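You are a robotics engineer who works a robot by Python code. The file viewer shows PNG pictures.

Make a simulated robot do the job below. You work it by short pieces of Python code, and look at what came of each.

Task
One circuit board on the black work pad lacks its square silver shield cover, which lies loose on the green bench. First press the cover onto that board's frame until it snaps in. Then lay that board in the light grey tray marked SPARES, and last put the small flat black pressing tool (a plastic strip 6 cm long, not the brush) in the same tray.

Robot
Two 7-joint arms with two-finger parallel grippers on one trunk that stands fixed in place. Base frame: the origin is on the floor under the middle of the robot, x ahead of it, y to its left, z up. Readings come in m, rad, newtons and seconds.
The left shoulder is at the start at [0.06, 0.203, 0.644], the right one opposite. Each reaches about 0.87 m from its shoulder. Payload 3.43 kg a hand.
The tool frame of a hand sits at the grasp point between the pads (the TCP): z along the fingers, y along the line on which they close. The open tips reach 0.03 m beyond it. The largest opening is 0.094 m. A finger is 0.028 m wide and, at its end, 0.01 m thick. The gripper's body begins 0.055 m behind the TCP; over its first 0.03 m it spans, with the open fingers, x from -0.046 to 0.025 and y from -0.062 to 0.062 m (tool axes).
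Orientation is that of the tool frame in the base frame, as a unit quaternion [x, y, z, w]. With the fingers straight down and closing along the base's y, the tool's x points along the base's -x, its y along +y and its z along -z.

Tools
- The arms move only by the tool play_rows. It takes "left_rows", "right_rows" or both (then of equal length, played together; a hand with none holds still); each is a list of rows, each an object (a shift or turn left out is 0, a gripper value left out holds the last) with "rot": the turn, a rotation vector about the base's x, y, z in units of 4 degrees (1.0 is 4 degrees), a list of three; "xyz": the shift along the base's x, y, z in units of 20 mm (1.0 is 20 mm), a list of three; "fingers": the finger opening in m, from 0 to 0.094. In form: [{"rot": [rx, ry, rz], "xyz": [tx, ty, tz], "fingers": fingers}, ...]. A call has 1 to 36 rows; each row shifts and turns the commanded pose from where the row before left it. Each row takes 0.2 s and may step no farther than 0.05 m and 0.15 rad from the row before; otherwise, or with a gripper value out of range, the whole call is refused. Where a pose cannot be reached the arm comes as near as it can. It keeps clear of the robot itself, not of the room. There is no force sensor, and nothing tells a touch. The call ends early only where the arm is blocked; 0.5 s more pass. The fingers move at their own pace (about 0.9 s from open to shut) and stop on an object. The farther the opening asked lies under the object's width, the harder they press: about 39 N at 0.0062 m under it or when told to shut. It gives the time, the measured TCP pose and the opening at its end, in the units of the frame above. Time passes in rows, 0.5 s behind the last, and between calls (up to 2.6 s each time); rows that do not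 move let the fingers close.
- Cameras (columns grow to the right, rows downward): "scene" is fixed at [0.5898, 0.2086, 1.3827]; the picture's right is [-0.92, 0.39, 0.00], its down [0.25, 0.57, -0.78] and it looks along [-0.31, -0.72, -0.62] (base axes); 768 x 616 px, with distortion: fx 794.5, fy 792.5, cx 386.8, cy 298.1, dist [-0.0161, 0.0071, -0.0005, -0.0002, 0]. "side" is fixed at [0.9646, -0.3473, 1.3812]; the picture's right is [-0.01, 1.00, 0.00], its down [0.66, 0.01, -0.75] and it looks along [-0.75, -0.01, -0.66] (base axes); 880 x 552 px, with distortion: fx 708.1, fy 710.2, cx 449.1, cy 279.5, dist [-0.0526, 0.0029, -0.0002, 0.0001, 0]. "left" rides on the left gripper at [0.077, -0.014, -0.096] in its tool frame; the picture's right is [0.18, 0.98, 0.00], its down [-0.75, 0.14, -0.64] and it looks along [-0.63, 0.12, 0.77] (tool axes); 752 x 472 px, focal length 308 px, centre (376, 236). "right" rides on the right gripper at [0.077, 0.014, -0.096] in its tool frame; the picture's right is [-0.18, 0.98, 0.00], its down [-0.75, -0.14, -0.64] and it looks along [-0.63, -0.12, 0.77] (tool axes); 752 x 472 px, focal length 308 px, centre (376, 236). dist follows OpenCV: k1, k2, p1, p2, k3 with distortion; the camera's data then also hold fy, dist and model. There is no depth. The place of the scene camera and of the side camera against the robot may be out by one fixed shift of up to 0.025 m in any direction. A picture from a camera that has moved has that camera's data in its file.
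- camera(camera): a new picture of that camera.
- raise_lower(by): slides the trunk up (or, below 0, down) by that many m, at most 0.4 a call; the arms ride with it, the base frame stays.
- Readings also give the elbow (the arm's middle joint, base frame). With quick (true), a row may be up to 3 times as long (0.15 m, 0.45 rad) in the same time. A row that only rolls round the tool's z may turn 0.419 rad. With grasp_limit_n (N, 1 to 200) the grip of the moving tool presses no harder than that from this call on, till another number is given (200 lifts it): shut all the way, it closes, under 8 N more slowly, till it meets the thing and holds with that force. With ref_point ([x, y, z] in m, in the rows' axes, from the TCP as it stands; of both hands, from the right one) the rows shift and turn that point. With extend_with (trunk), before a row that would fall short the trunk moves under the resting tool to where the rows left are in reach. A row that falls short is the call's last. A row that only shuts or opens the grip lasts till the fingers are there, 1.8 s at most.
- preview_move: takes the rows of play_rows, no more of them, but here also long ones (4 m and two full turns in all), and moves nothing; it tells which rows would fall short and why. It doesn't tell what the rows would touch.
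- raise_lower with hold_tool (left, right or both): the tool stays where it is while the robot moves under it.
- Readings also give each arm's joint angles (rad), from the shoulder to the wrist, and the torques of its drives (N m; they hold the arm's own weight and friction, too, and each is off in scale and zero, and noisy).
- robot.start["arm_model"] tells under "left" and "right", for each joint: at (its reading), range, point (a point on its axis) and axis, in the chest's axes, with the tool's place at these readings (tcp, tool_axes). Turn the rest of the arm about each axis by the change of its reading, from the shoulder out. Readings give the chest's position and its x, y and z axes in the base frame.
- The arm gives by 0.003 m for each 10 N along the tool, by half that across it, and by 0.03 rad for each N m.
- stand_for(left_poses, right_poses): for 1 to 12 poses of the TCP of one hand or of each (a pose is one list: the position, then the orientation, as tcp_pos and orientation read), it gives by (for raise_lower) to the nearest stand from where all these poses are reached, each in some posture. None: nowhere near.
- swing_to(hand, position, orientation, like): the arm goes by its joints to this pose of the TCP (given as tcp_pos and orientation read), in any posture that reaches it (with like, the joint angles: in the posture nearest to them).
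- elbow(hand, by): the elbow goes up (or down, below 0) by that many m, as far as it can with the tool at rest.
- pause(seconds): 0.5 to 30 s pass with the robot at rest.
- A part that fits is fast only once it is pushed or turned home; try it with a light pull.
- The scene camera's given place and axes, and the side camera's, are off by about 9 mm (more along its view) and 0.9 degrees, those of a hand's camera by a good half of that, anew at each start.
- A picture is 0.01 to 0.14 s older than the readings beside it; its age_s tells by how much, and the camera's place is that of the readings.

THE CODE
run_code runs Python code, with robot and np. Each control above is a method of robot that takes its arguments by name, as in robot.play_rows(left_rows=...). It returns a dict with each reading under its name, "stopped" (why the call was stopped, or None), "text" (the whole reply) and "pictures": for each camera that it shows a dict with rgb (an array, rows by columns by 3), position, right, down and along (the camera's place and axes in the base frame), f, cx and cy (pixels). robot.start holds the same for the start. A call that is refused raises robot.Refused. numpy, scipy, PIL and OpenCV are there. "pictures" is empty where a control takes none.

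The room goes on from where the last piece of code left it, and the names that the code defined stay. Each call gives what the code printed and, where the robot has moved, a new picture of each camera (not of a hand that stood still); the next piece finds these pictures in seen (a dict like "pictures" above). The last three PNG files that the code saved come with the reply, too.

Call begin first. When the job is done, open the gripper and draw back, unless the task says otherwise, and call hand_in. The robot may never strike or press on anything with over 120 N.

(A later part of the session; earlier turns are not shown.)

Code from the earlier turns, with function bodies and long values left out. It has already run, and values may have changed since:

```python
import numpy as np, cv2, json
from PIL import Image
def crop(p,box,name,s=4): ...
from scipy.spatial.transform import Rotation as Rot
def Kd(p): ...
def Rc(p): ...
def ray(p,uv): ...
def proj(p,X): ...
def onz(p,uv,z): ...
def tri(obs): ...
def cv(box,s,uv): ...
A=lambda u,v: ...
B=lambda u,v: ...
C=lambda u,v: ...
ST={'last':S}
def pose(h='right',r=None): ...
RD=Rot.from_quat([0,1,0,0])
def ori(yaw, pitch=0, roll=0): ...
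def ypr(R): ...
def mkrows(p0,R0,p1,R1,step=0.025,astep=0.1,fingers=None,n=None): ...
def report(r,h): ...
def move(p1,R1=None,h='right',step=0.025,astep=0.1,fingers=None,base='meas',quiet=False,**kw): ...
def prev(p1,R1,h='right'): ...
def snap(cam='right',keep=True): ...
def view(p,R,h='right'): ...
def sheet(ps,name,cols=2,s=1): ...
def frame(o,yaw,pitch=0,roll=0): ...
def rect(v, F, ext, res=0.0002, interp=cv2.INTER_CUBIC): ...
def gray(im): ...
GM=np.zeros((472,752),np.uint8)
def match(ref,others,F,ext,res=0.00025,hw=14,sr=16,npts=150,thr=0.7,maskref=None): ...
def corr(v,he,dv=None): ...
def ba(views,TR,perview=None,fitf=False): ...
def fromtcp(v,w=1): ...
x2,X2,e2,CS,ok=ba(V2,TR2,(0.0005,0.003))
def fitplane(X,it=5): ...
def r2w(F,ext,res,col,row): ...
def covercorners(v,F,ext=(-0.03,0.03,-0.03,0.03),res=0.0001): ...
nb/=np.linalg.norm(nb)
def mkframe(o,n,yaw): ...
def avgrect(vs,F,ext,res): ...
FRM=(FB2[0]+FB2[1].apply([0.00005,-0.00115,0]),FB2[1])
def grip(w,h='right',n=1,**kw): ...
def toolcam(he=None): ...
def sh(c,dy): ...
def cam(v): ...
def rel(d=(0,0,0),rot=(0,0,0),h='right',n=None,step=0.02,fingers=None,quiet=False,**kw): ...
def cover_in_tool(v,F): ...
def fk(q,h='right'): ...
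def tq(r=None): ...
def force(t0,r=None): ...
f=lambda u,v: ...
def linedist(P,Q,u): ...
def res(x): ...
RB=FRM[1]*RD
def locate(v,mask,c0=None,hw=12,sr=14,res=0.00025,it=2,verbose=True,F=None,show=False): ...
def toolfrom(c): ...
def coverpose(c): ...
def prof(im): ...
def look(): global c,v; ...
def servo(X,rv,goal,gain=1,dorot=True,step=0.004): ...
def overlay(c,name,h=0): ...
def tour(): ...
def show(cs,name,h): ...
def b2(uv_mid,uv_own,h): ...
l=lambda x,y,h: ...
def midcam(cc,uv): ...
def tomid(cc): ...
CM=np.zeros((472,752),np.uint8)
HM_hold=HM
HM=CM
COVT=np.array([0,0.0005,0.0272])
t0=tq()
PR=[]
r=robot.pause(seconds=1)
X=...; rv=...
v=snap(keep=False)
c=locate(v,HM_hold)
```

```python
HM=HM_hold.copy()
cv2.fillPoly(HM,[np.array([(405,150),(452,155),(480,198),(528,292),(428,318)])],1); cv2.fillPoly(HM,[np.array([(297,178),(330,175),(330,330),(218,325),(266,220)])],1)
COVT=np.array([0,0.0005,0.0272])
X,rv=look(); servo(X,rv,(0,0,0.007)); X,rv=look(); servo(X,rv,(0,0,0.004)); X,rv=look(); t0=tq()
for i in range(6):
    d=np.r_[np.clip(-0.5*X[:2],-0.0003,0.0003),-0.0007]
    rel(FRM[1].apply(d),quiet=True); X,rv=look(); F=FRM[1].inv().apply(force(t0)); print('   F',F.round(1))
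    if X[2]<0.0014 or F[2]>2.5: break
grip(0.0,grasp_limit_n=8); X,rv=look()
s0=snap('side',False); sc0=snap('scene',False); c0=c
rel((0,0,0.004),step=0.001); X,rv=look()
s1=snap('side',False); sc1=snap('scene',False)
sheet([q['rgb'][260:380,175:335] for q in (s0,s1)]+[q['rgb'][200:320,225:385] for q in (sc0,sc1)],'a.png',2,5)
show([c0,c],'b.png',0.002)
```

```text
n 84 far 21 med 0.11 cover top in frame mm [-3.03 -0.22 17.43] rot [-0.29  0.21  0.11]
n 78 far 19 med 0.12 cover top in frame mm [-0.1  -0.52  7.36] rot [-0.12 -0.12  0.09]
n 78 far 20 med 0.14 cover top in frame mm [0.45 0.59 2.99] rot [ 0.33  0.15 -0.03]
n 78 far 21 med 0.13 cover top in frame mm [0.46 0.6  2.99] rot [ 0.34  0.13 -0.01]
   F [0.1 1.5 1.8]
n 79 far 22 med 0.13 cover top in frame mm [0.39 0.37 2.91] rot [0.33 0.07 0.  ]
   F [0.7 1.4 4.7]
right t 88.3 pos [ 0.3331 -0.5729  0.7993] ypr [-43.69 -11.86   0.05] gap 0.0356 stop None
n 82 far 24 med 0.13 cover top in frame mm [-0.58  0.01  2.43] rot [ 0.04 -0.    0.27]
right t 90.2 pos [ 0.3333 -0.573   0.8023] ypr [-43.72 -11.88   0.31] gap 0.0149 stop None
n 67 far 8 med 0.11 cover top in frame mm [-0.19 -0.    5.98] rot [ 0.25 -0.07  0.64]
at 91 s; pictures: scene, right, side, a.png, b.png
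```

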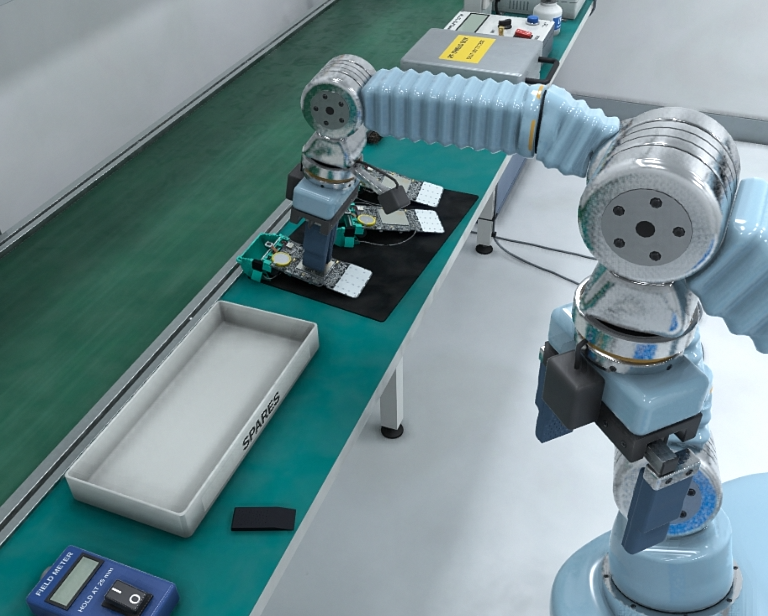

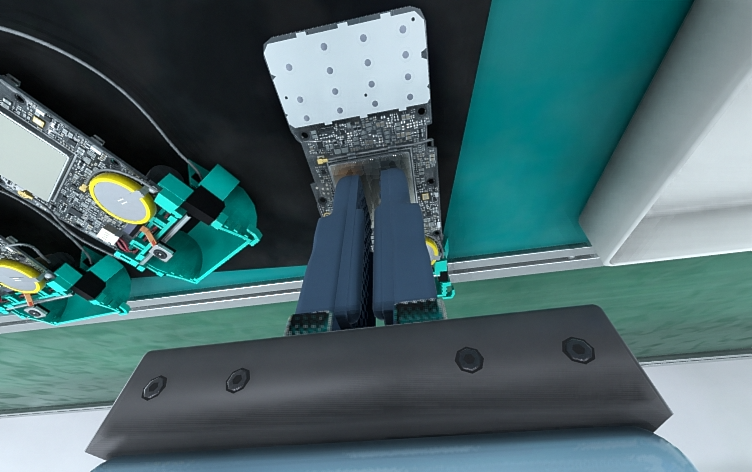

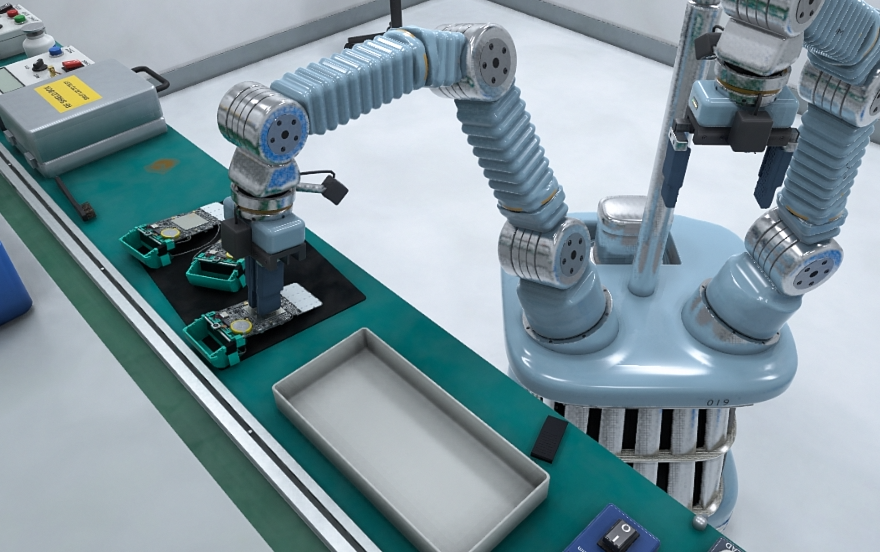

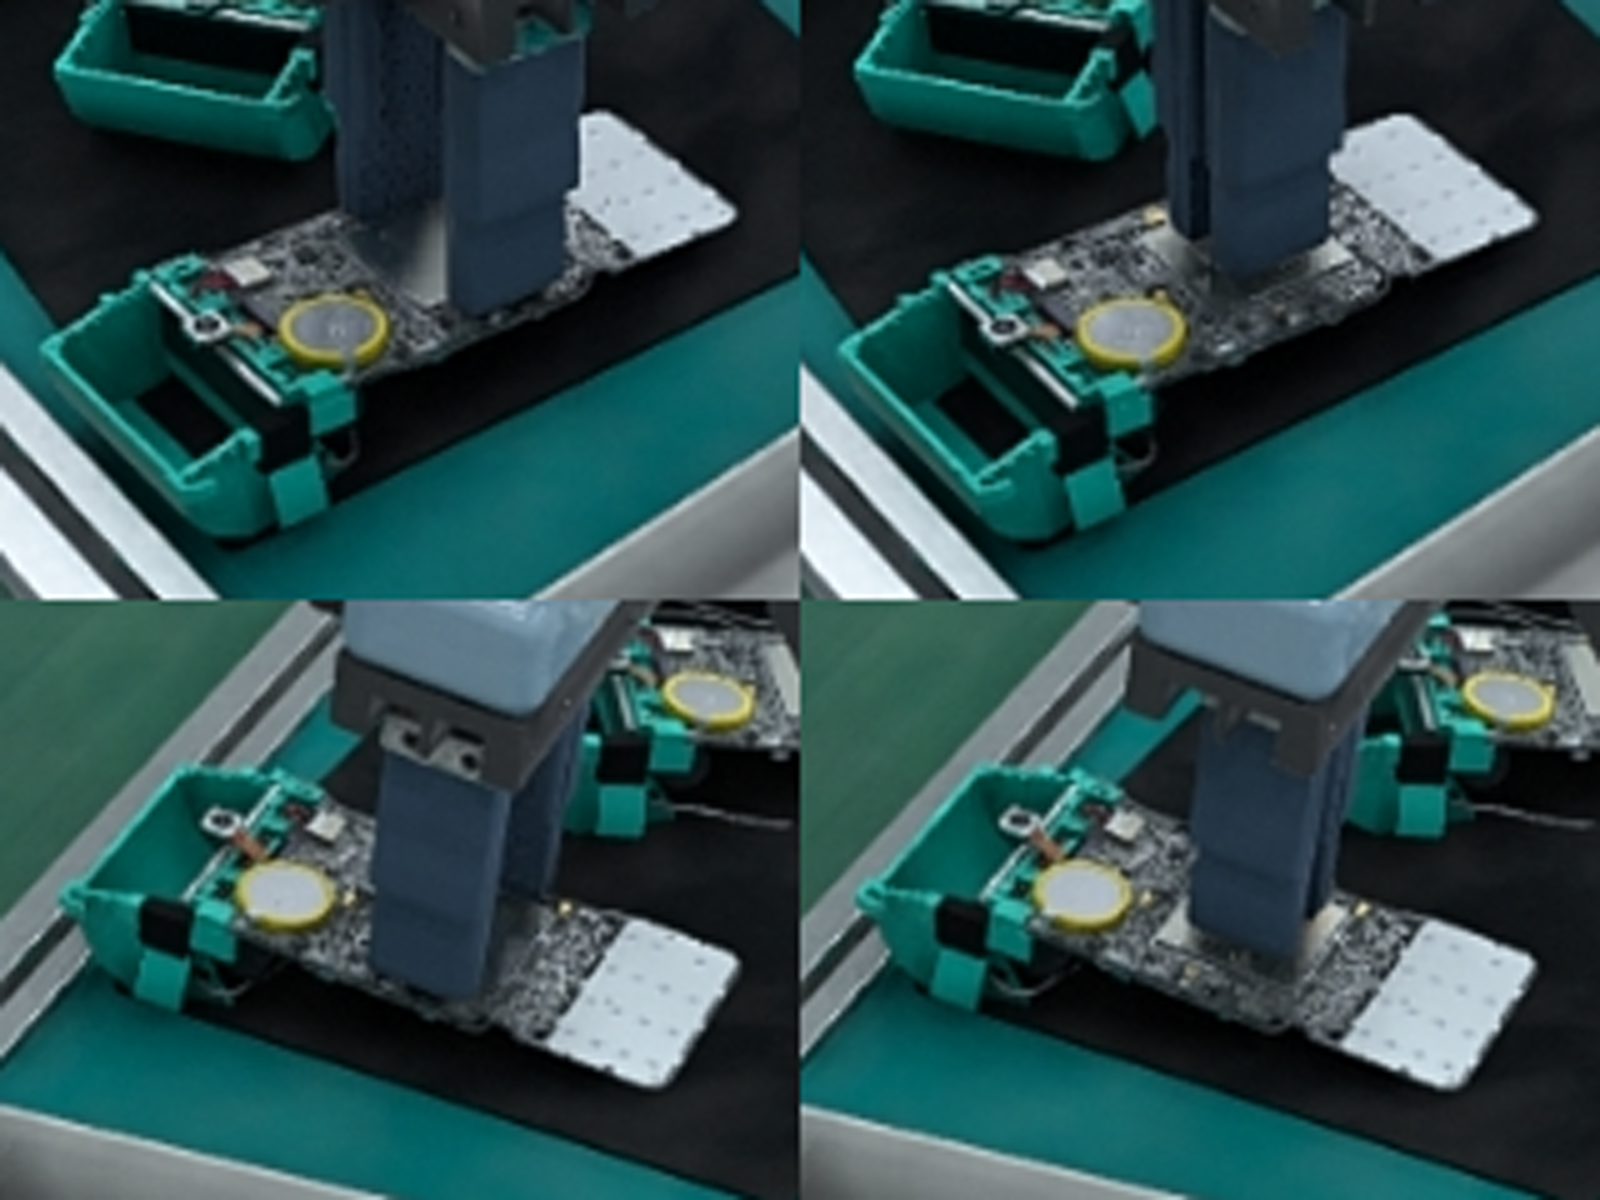

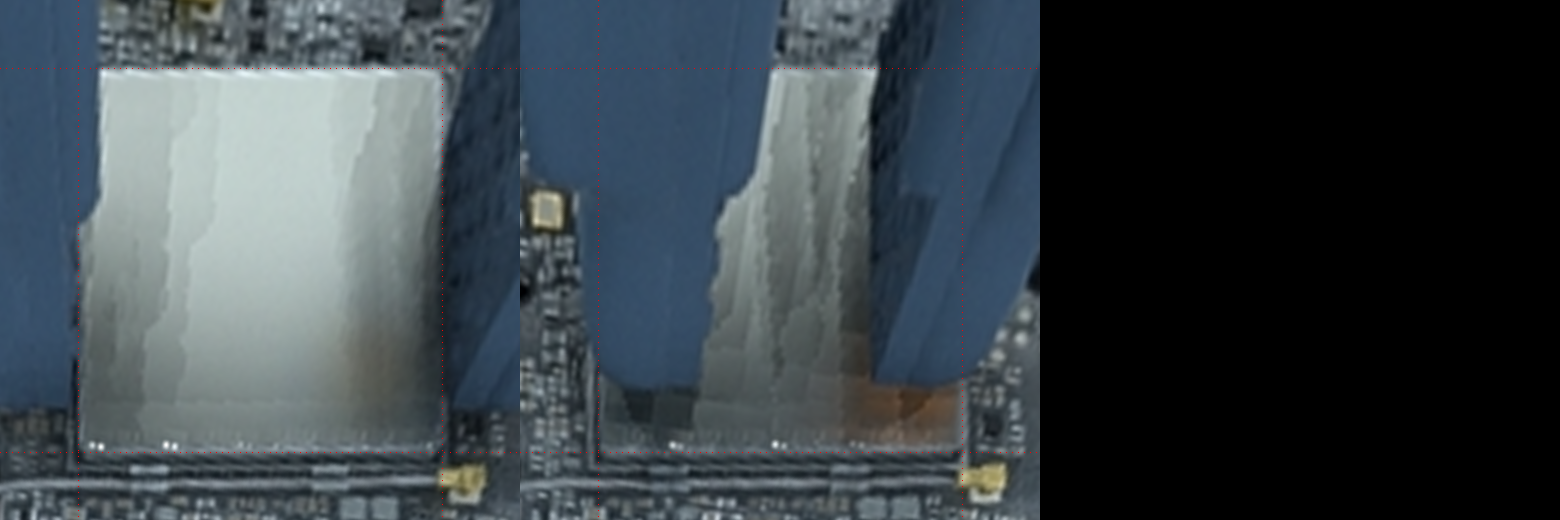

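```python
grip(0.0395,grasp_limit_n=200); ST['last']=robot.pause(seconds=0.5)
X,rv=look(); servo(X,rv,(0,0,0.0045)); X,rv=look(); t0=tq()
for i in range(7):
    d=np.r_[np.clip(-0.6*X[:2],-0.0004,0.0004),-0.0007]
    rel(FRM[1].apply(d),quiet=True); X,rv=look(); F=FRM[1].inv().apply(force(t0)); print('   F',F.round(1),ST['last']['right_finger_gap'])
    if X[2]<0.0014 or F[2]>4: break
show([c],'b.png',0.002)
```

```text
right t 91.6 pos [ 0.3332 -0.5729  0.8019] ypr [-43.84 -12.19   0.45] gap 0.0389 stop None
n 80 far 21 med 0.13 cover top in frame mm [-0.36  0.14  5.53] rot [ 0.38 -0.17  0.63]
n 80 far 22 med 0.13 cover top in frame mm [0.76 0.11 3.98] rot [ 0.1   0.4  -0.35]
n 82 far 24 med 0.13 cover top in frame mm [-0.14 -0.53  4.41] rot [ 0.01  0.37 -0.31]
   F [-0.7  0.5  0.4] 0.0389
n 88 far 27 med 0.14 cover top in frame mm [-0.41 -0.57  3.42] rot [ 0.04  0.38 -0.32]
   F [-0.2 -0.2 -0.3] 0.0389
n 82 far 25 med 0.12 cover top in frame mm [-0.37  0.02  1.77] rot [ 0.04  0.41 -0.42]
   F [-1.5  0.2  1.1] 0.0389
n 80 far 21 med 0.13 cover top in frame mm [-0.57  0.64  1.87] rot [ 0.04  0.36 -0.41]
   F [-2.1  0.9  1.4] 0.0389
n 82 far 26 med 0.13 cover top in frame mm [-0.37  0.19  1.77] rot [ 0.01  0.36 -0.43]
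   F [-2.6  0.4  1.5] 0.0389
n 84 far 24 med 0.14 cover top in frame mm [-0.22  0.28  1.09] rot [-0.13  0.37 -0.67]
   F [-1.7  0.2  1.6] 0.0389
at 96 s; pictures: scene, right, side, b.png
```

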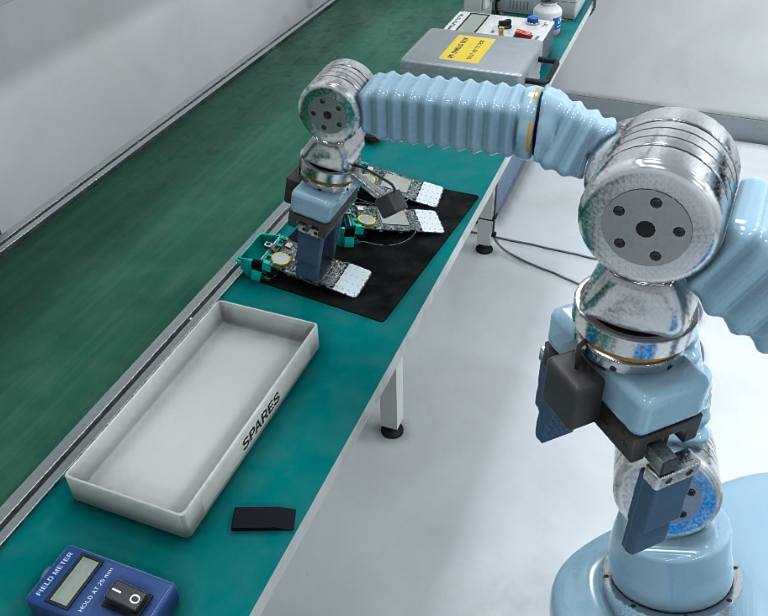

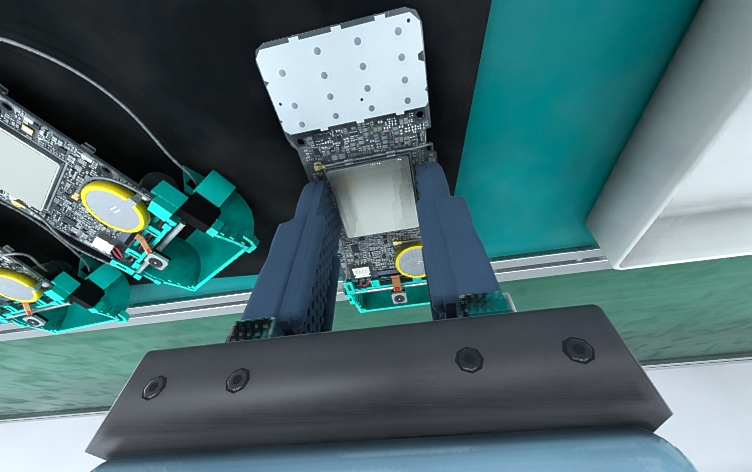

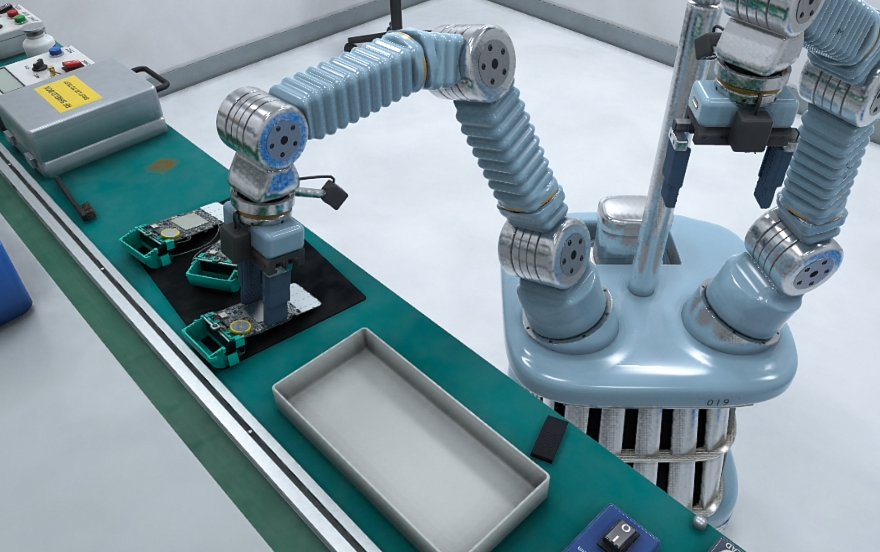

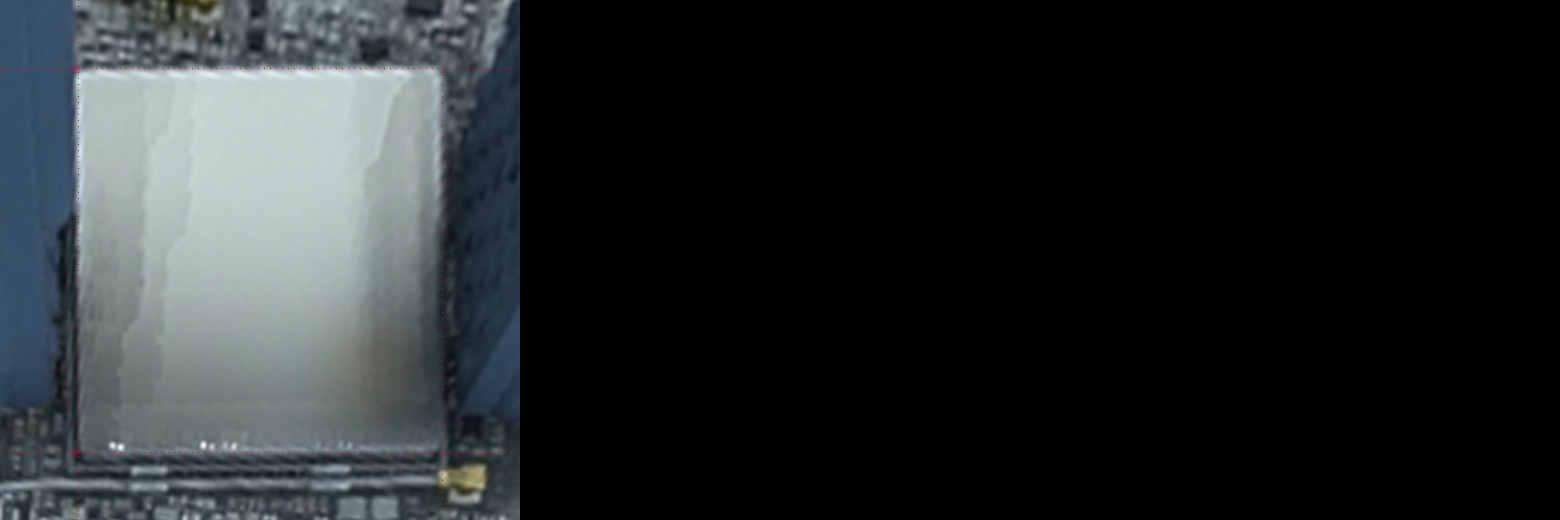

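```python
grip(0.032,grasp_limit_n=10); ST['last']=robot.pause(seconds=0.5); X,rv=look(); c0=c; print(pose()[0])
s0=snap('side',False); sc0=snap('scene',False)
rel((0,0,0.004),step=0.001); X,rv=look(); c1_=c
s1=snap('side',False); sc1=snap('scene',False)
sheet([q['rgb'][260:380,175:335] for q in (s0,s1)]+[q['rgb'][200:320,225:385] for q in (sc0,sc1)],'a.png',2,5)
rel((0,0,-0.0035),step=0.001); X,rv=look()
show([c0,c1_,c],'b.png',0.002)
for q in (c0,c1_,c):
    pass
def redist(a,b,box):
    x0,y0,x1,y1=box; return cv2.phaseCorrelate(gray(a['rgb'])[y0:y1,x0:x1],gray(b['rgb'])[y0:y1,x0:x1])
print('teal end shift px',redist(sc0,sc1,(232,228,296,292)),'white end',redist(sc0,sc1,(335,258,383,306)))
```

```text
right t 96.4 pos [ 0.335  -0.5748  0.7966] ypr [-44.79 -11.49   0.14] gap 0.0364 stop None
n 79 far 21 med 0.11 cover top in frame mm [-0.62  0.03  1.21] rot [0.12 0.37 0.3 ]
[ 0.3349 -0.5747  0.7966]
right t 98.0 pos [ 0.3343 -0.576   0.7999] ypr [-44.8  -11.44   0.25] gap 0.036 stop None
n 5 far 0 med 0.08 cover top in frame mm [ 4.43 -1.61 -2.61] rot [-0.4   5.81 -1.95]
right t 99.2 pos [ 0.3359 -0.5747  0.7975] ypr [-44.79 -11.49   0.14] gap 0.036 stop None
n 26 far 10 med 0.36 cover top in frame mm [ 6.89 -1.38 -3.89] rot [-6.51  4.68 -0.9 ]
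teal end shift px ((0.023718992197625965, -1.0450229706708427), 0.9329263591207564) white end ((-0.1571954470424366, -0.9730055271104945), 0.9570105516662201)
at 99 s; pictures: scene, right, side, a.png, b.png
```

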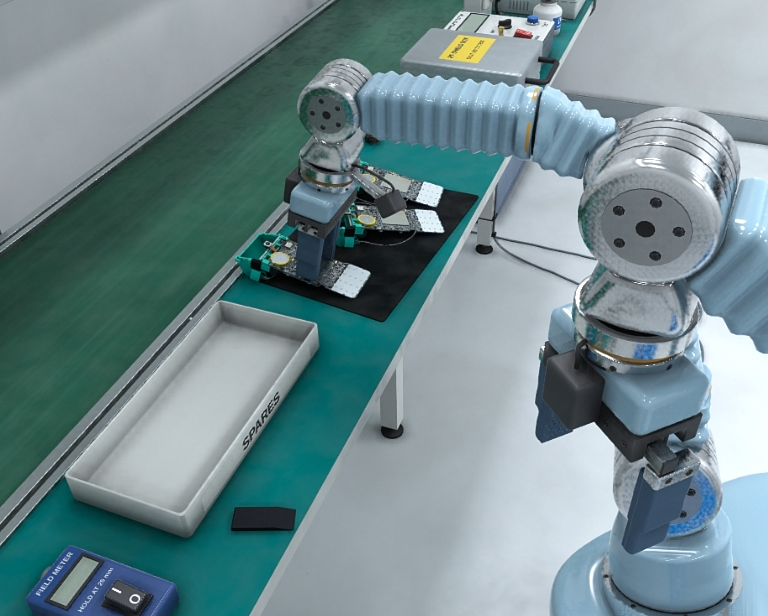

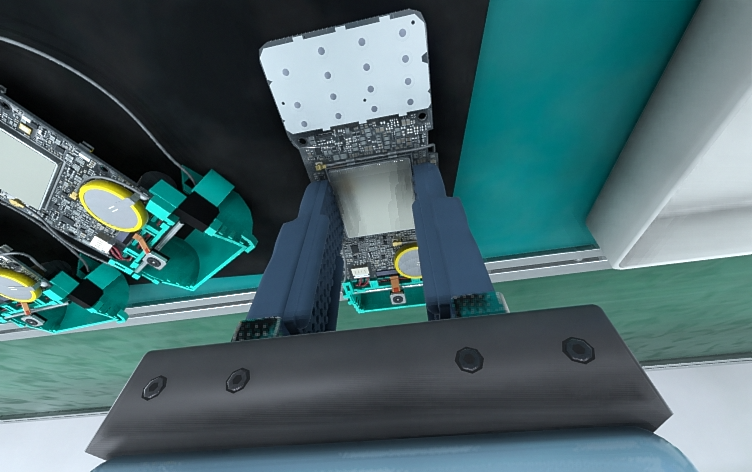

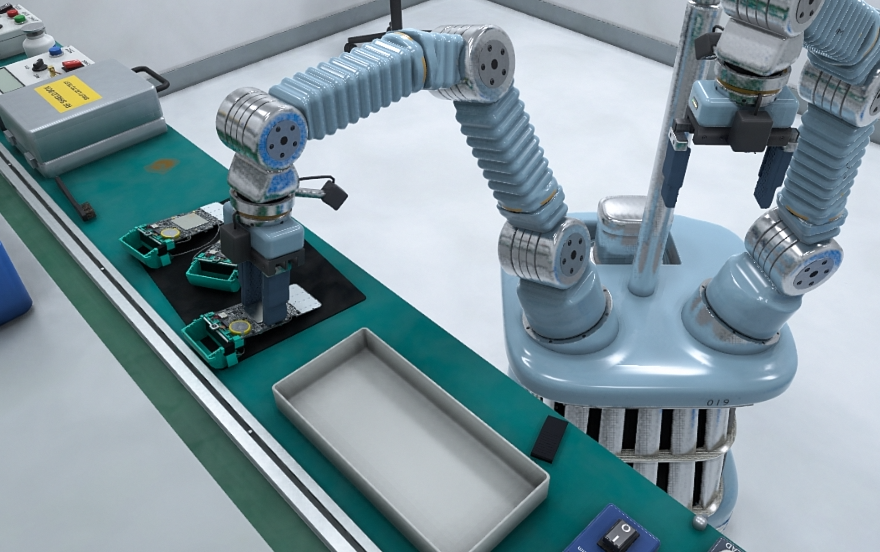

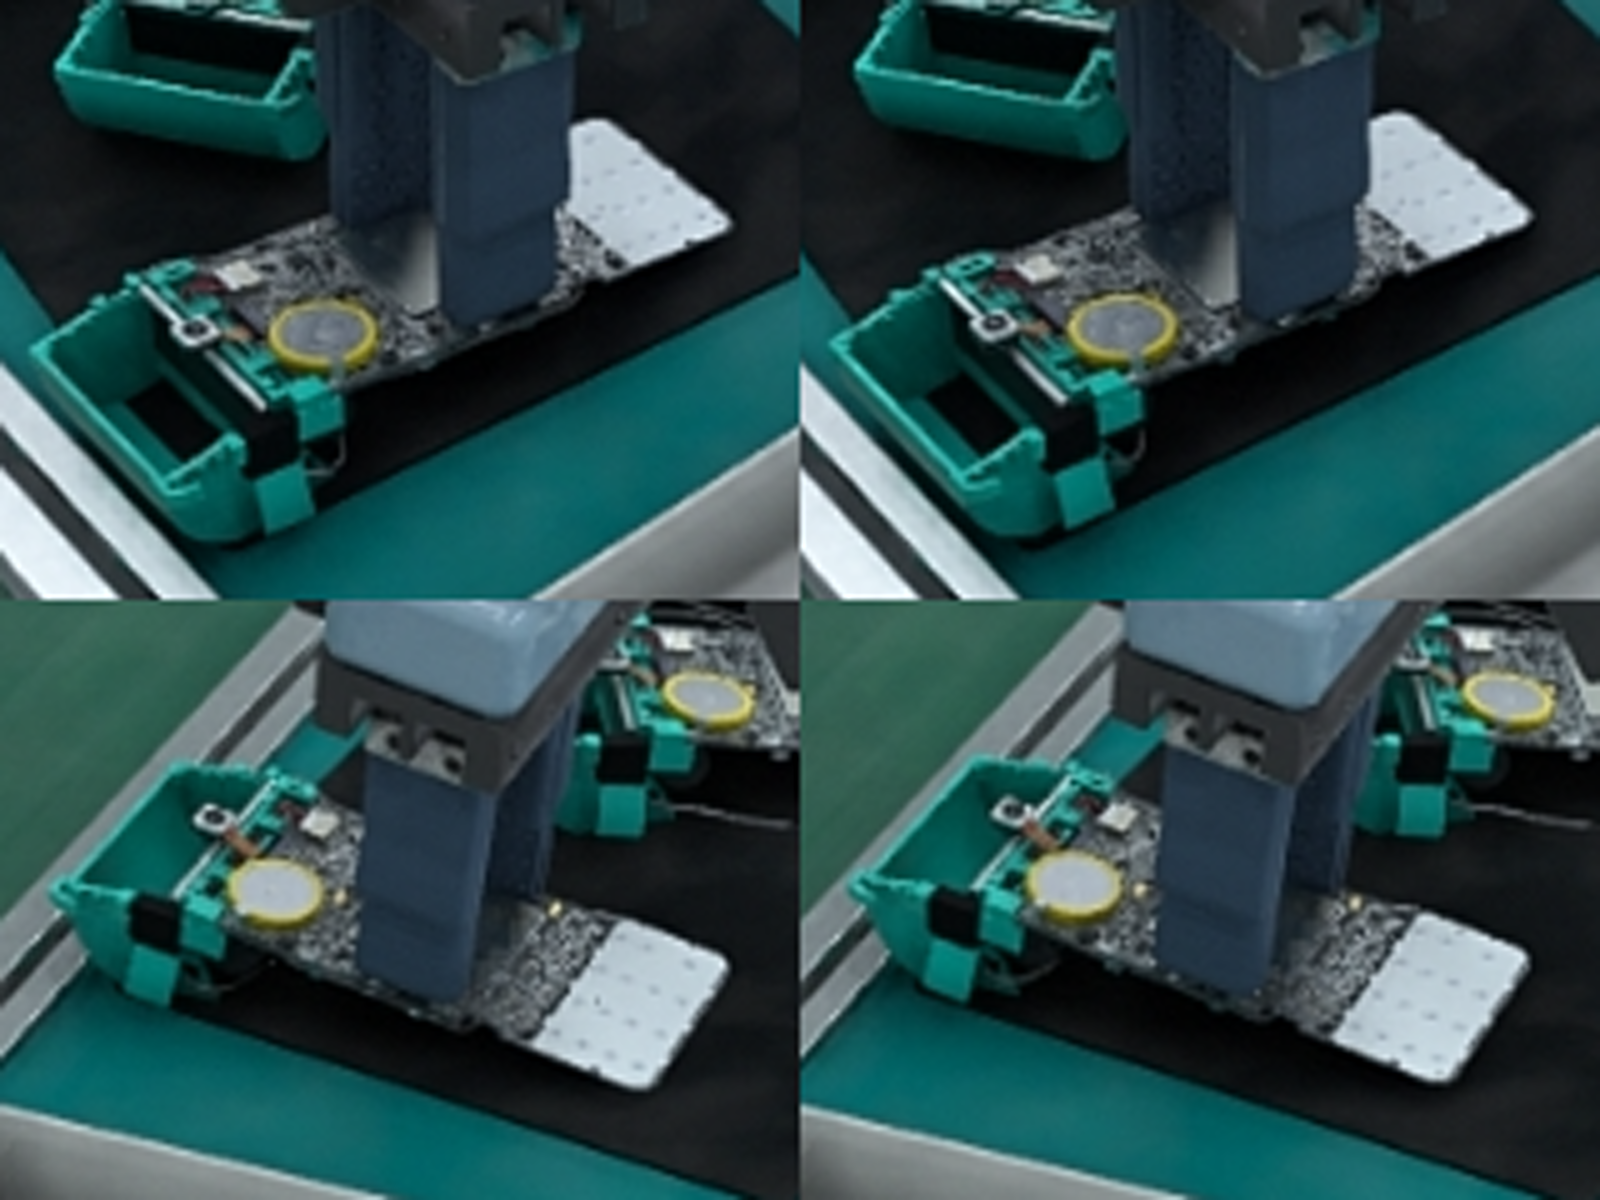

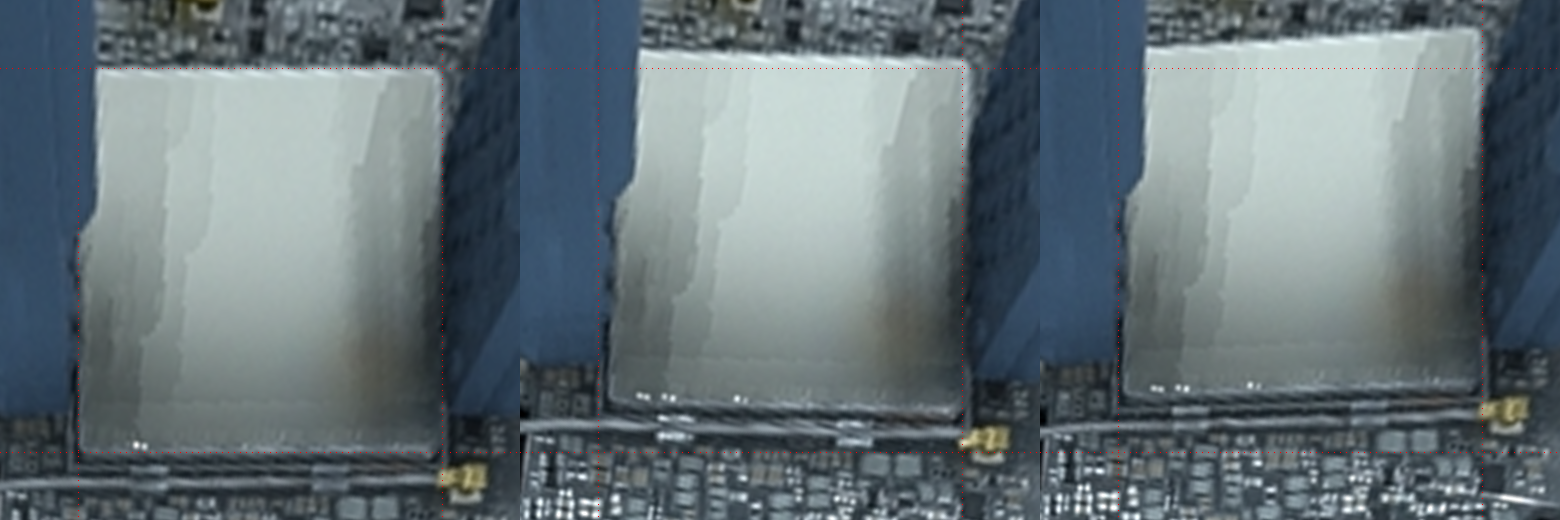

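```python
def relocate(q,prevc,mask):
    k=dict(prevc); k['rgb']=q['rgb']; return locate(q,mask,c0=k,sr=20,it=3)
for q in (c1_,c): coverpose(relocate(q,c0,HM))
grip(0.041,grasp_limit_n=200)
rel(nb*0.008,step=0.003); rel(nb*0.05,step=0.012); grip(0.094)
v=snap(keep=False); cw=cam(v); cb=locate(v,GM,sr=30,it=3)
def boardworld(cw,cb):
    Rm=Rc(cw)@Rc(cb).T; return cw['position']+Rm@(FRM[0]-cb['position']),Rot.from_matrix(Rm)*FRM[1]
BW=boardworld(cw,cb); print(BW[0],BW[1].as_euler('ZYX',degrees=True),FRM[0])
def gridded(cc,F,ext,res,stepm=0.01):
    im=rect(cc,F,ext,res)[0].copy()
    for x in np.arange(np.ceil(ext[0]/stepm),ext[1]/stepm)*stepm:
        r_=int((ext[1]-x)/res); 
        if 0<=r_<im.shape[0]: im[r_,::5]=(255,60,60); cv2.putText(im,'%d'%round(x*1e3),(0,r_),0,0.4,(255,255,0),1)
    for y in np.arange(np.ceil(ext[2]/stepm),ext[3]/stepm)*stepm:
        c_=int((ext[3]-y)/res)
        if 0<=c_<im.shape[1]: im[::5,c_]=(255,60,60); cv2.putText(im,'%d'%round(y*1e3),(c_,12),0,0.4,(255,255,0),1)
    return im
Image.fromarray(np.hstack([gridded(cb,FRM,(-0.08,0.11,-0.09,0.06),0.0002),gridded(CS[4],FRM,(-0.08,0.11,-0.09,0.06),0.0002)])).save('a.png')
FT=frame([0.3837,-0.4485,0.787],-45.3)
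sc=snap('scene',False); sd=snap('side',False)
```

```text
n 78 far 22 med 0.13 cover top in frame mm [-0.61  0.03  1.17] rot [0.08 0.37 0.35]
n 79 far 21 med 0.13 cover top in frame mm [-0.63  0.03  1.22] rot [0.08 0.49 0.36]
right t 99.6 pos [ 0.3363 -0.5725  0.7979] ypr [-44.81 -11.91   0.32] gap 0.041 stop None
right t 100.5 pos [ 0.3326 -0.5727  0.8049] ypr [-44.72 -11.87   0.42] gap 0.041 stop None
right t 101.9 pos [ 0.3259 -0.5667  0.8531] ypr [-44.72 -11.87   0.42] gap 0.041 stop None
right t 102.9 pos [ 0.3264 -0.5664  0.8533] ypr [-44.65 -11.98  -0.17] gap 0.0941 stop None
n 143 far 73 med 0.07 [ 0.3399 -0.5786  0.769 ] [-44.9593 -11.9857   0.0643] [ 0.3365 -0.5763  0.7692]
at 103 s; pictures: scene, right, side, a.png
```

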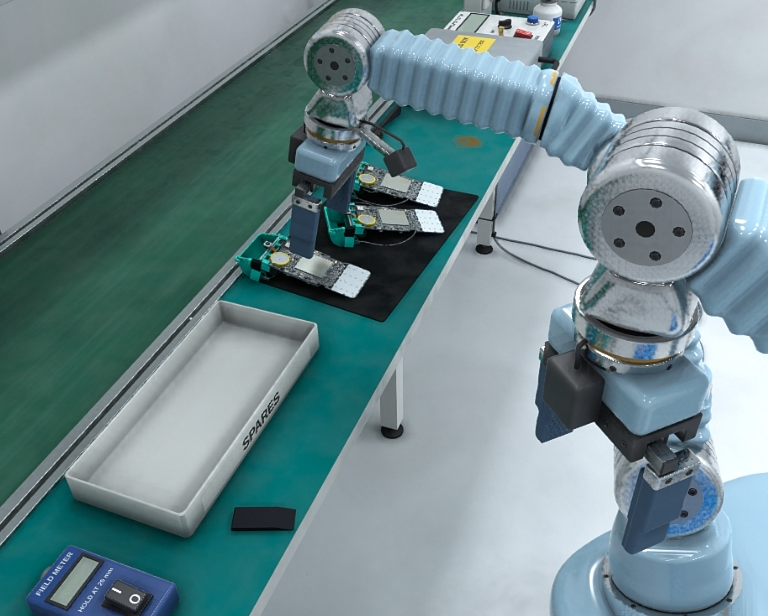

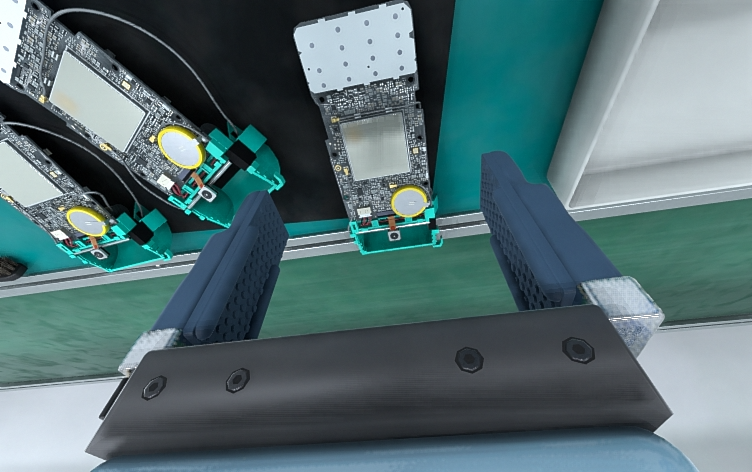

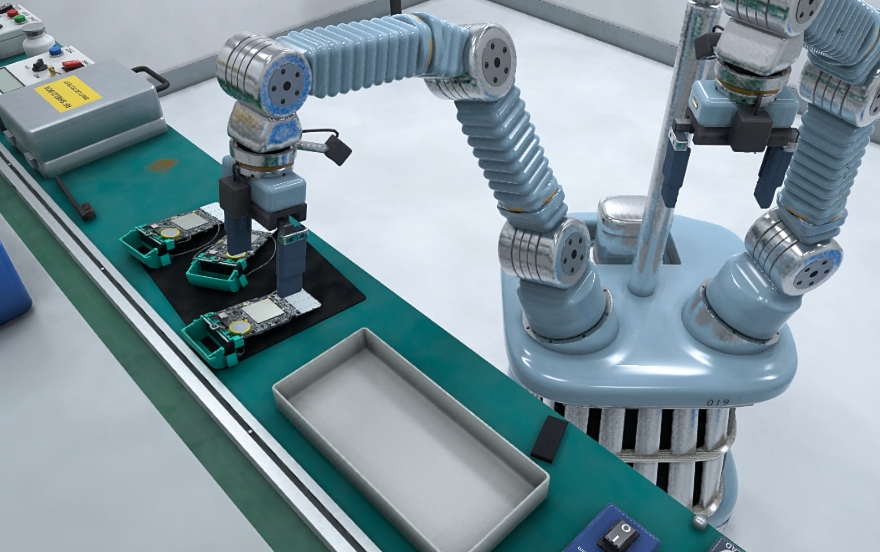

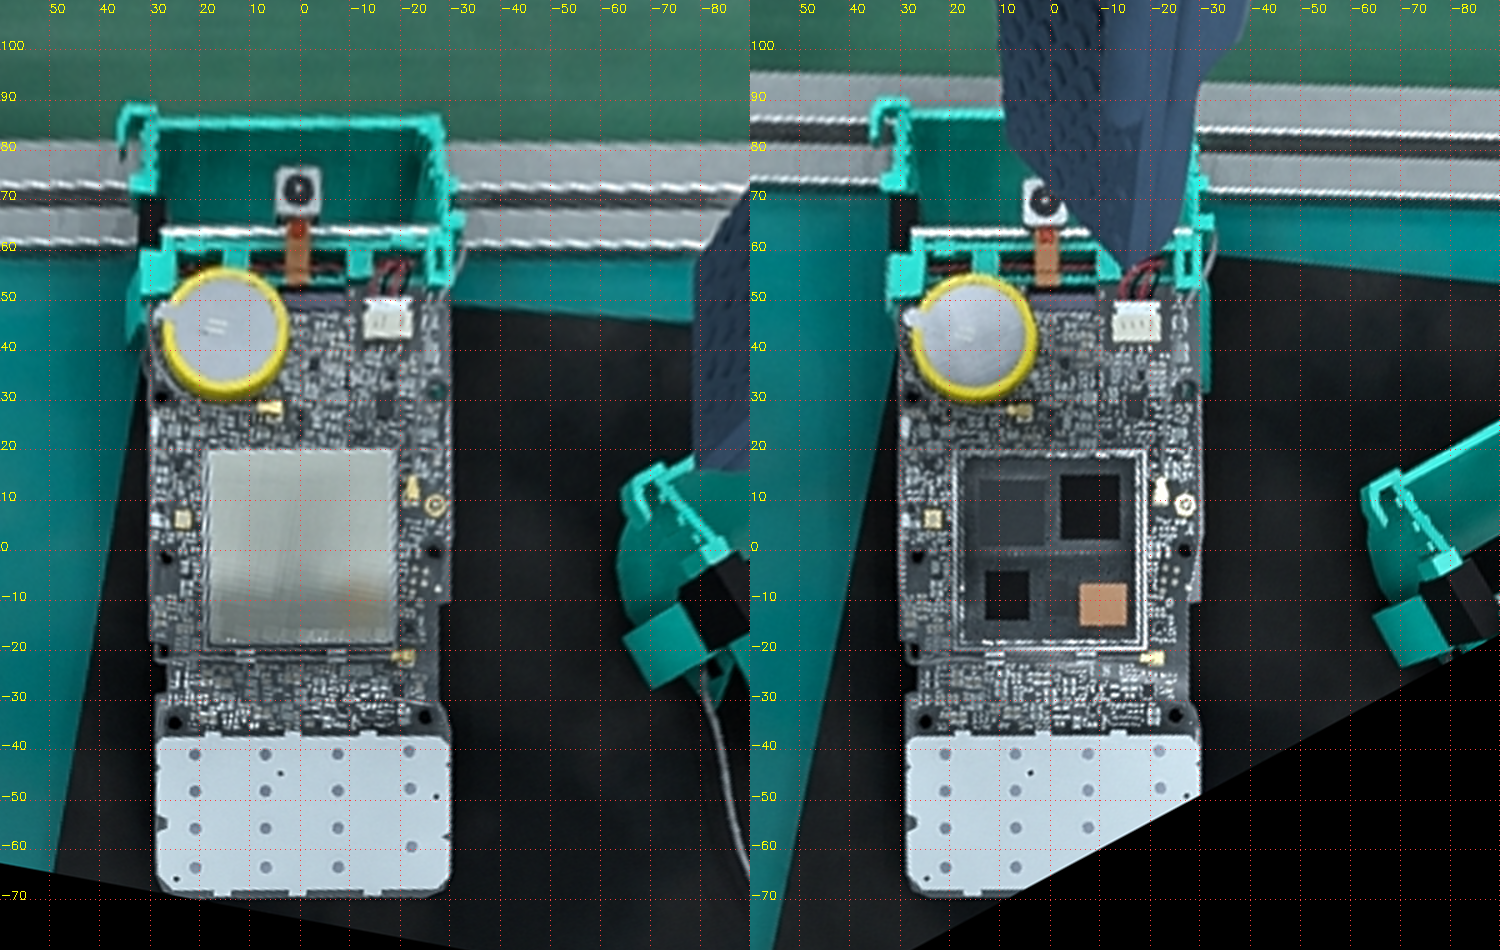

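```python
rel((0,0,0.04))
TV=[]
for p,o in [([0.52,-0.39,0.93],(-45,0,0)),([0.55,-0.28,0.90],(-45,0,0)),([0.53,-0.24,0.88],(-10,0,0))]:
    q=view(p,ori(*o))
    if q is not None: TV.append(cam(q))
FT=frame([0.3837,-0.4485,0.787],-45.3)
Image.fromarray(np.hstack([gridded(q,FT,(-0.10,0.16,-0.04,0.34),0.0005,0.02) for q in TV[:2]])).save('a.png')
sheet(TV,'b.png',2)
```

```text
right t 103.7 pos [ 0.3263 -0.5662  0.8949] ypr [-44.65 -11.98  -0.17] gap 0.0941 stop None
skip [0.52, -0.39, 0.93] right hand would fall short: row 4, 5, 6 (row 4: joint 6 at its end (1 is at the shoulder); short by 0.019 m and 0.017 rad; no clear posture reaches the last pose from here; it does with the tool turned by [0.0, -0.524, 0.0] rad about the base axes; with extend_with the robot looks for a place from which the rows are in reach)
skip [0.55, -0.28, 0.9] right hand would fall short: row 7, 8 (row 7: joint 6 at its end (1 is at the shoulder); short by 0.012 m and 0.017 rad; the last pose is in reach with the trunk moved by 0.05 m; with extend_with the robot looks for a place from which the rows are in reach)
right t 107.4 pos [ 0.5297 -0.2387  0.8799] ypr [-10.21   0.12   0.1 ] gap 0.0941 stop None
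at 107 s; pictures: scene, right, side, a.png, b.png
```

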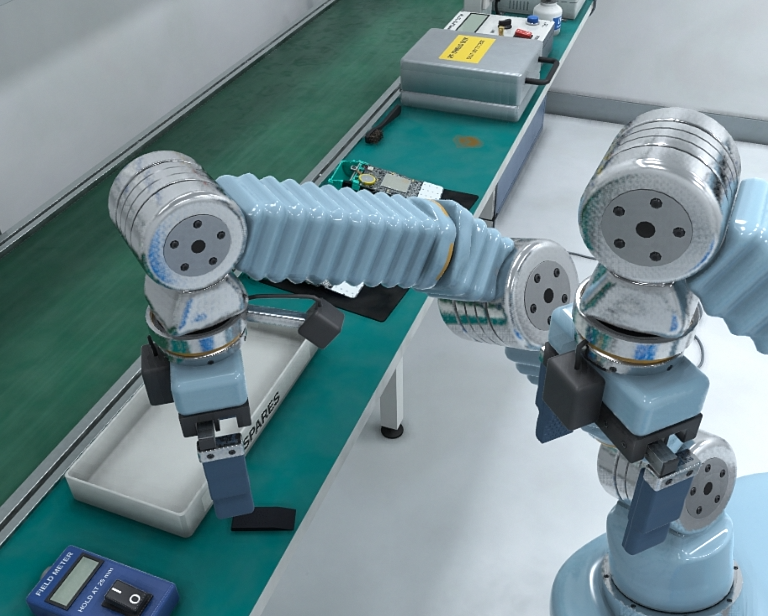

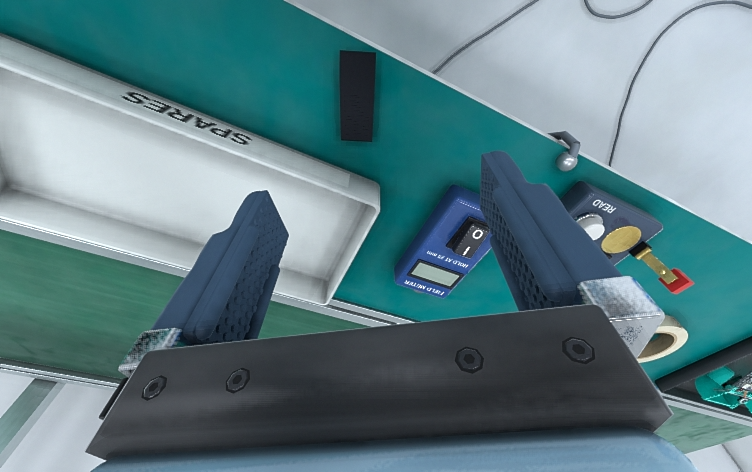

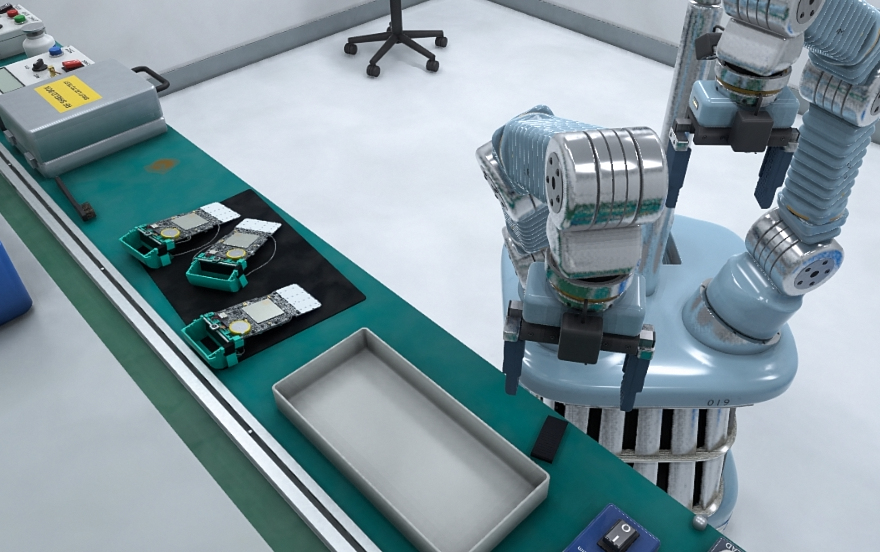

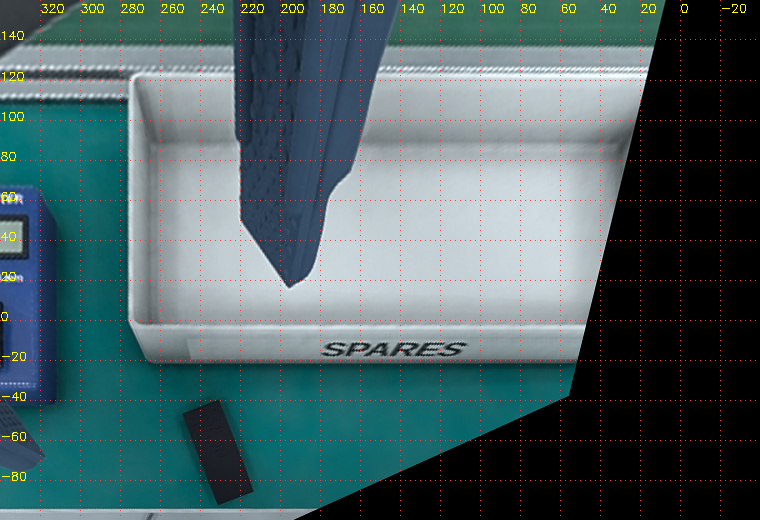

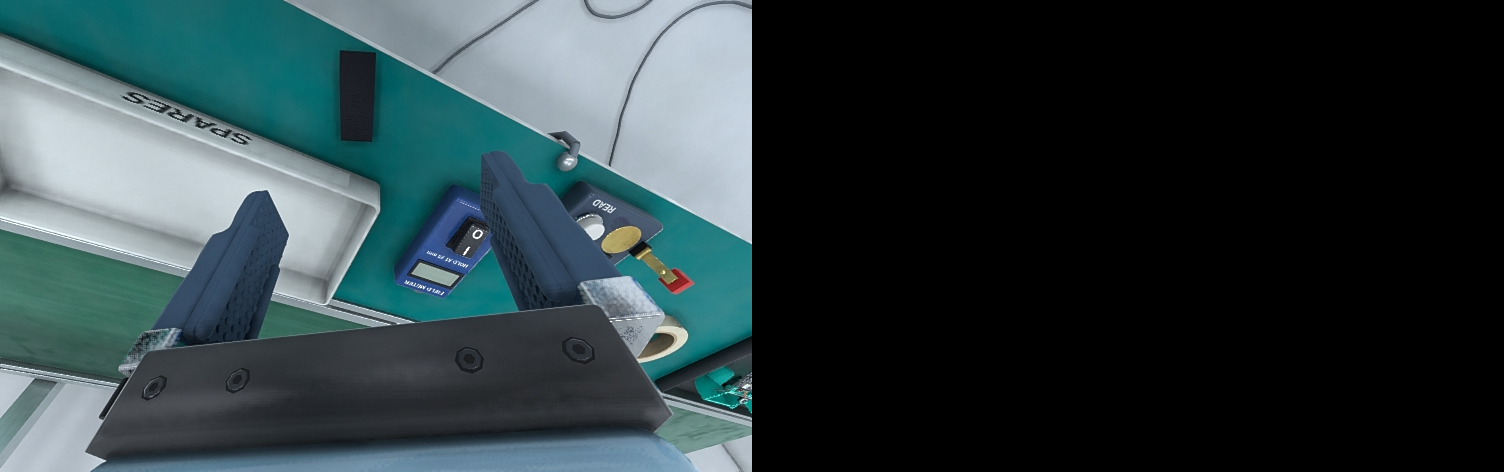

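```python
GB=np.array([0.018,0,0.022])
Rpl=Rot.from_euler('ZYX',[44.7,-12,0],degrees=True)
opl=FT[0]+FT[1].apply([0.061,0.092,0]); opl[2]=0.769
ppl=opl+Rpl.apply(GB); print(ppl)
q=lambda p,R:list(map(float,np.r_[p,R.as_quat()]))
print(robot.stand_for(right_poses=[q(ppl,Rpl*RD),q(ppl+[0,0,0.07],Rpl*RD)])['text'])
pg=BW[0]+BW[1].apply(GB); Rgb=BW[1]*RD
prev(pg+[0,0,0.085],Rgb)
move(pg+[0,0,0.085],Rgb,fingers=0.074)
move(pg+nb*0.03,Rgb,step=0.012)
HM=GM.copy()
cv2.fillPoly(HM,[np.array([(455,150),(490,150),(540,200),(590,292),(470,318),(452,215)])],1); cv2.fillPoly(HM,[np.array([(268,182),(298,182),(310,230),(296,335),(170,330),(230,225)])],1)
def lookB():
    global v,c
    v=snap(keep=False); cw=cam(v); k=dict(cw); Rm=(FRM[1]*BW[1].inv()).as_matrix()
    k['position']=FRM[0]+Rm@(cw['position']-BW[0]); k['right'],k['down'],k['along']=(Rm@Rc(cw)).T
    c=locate(v,HM,c0=k,sr=20,it=3); return coverpose(c)
X,rv=lookB()
```

```text
[ 0.5013 -0.418   0.7943]
by: None
every row is in reach
right t 111.1 pos [ 0.3472 -0.5888  0.8789] ypr [-44.7  -12.06   0.24] gap 0.0741 stop None
right t 112.7 pos [ 0.3458 -0.5828  0.8251] ypr [-44.7  -12.06   0.24] gap 0.0741 stop None
n 125 far 73 med 0.1 cover top in frame mm [17.79  1.89 25.39] rot [ 0.04 -0.12  0.29]
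at 113 s; pictures: scene, right, side
```

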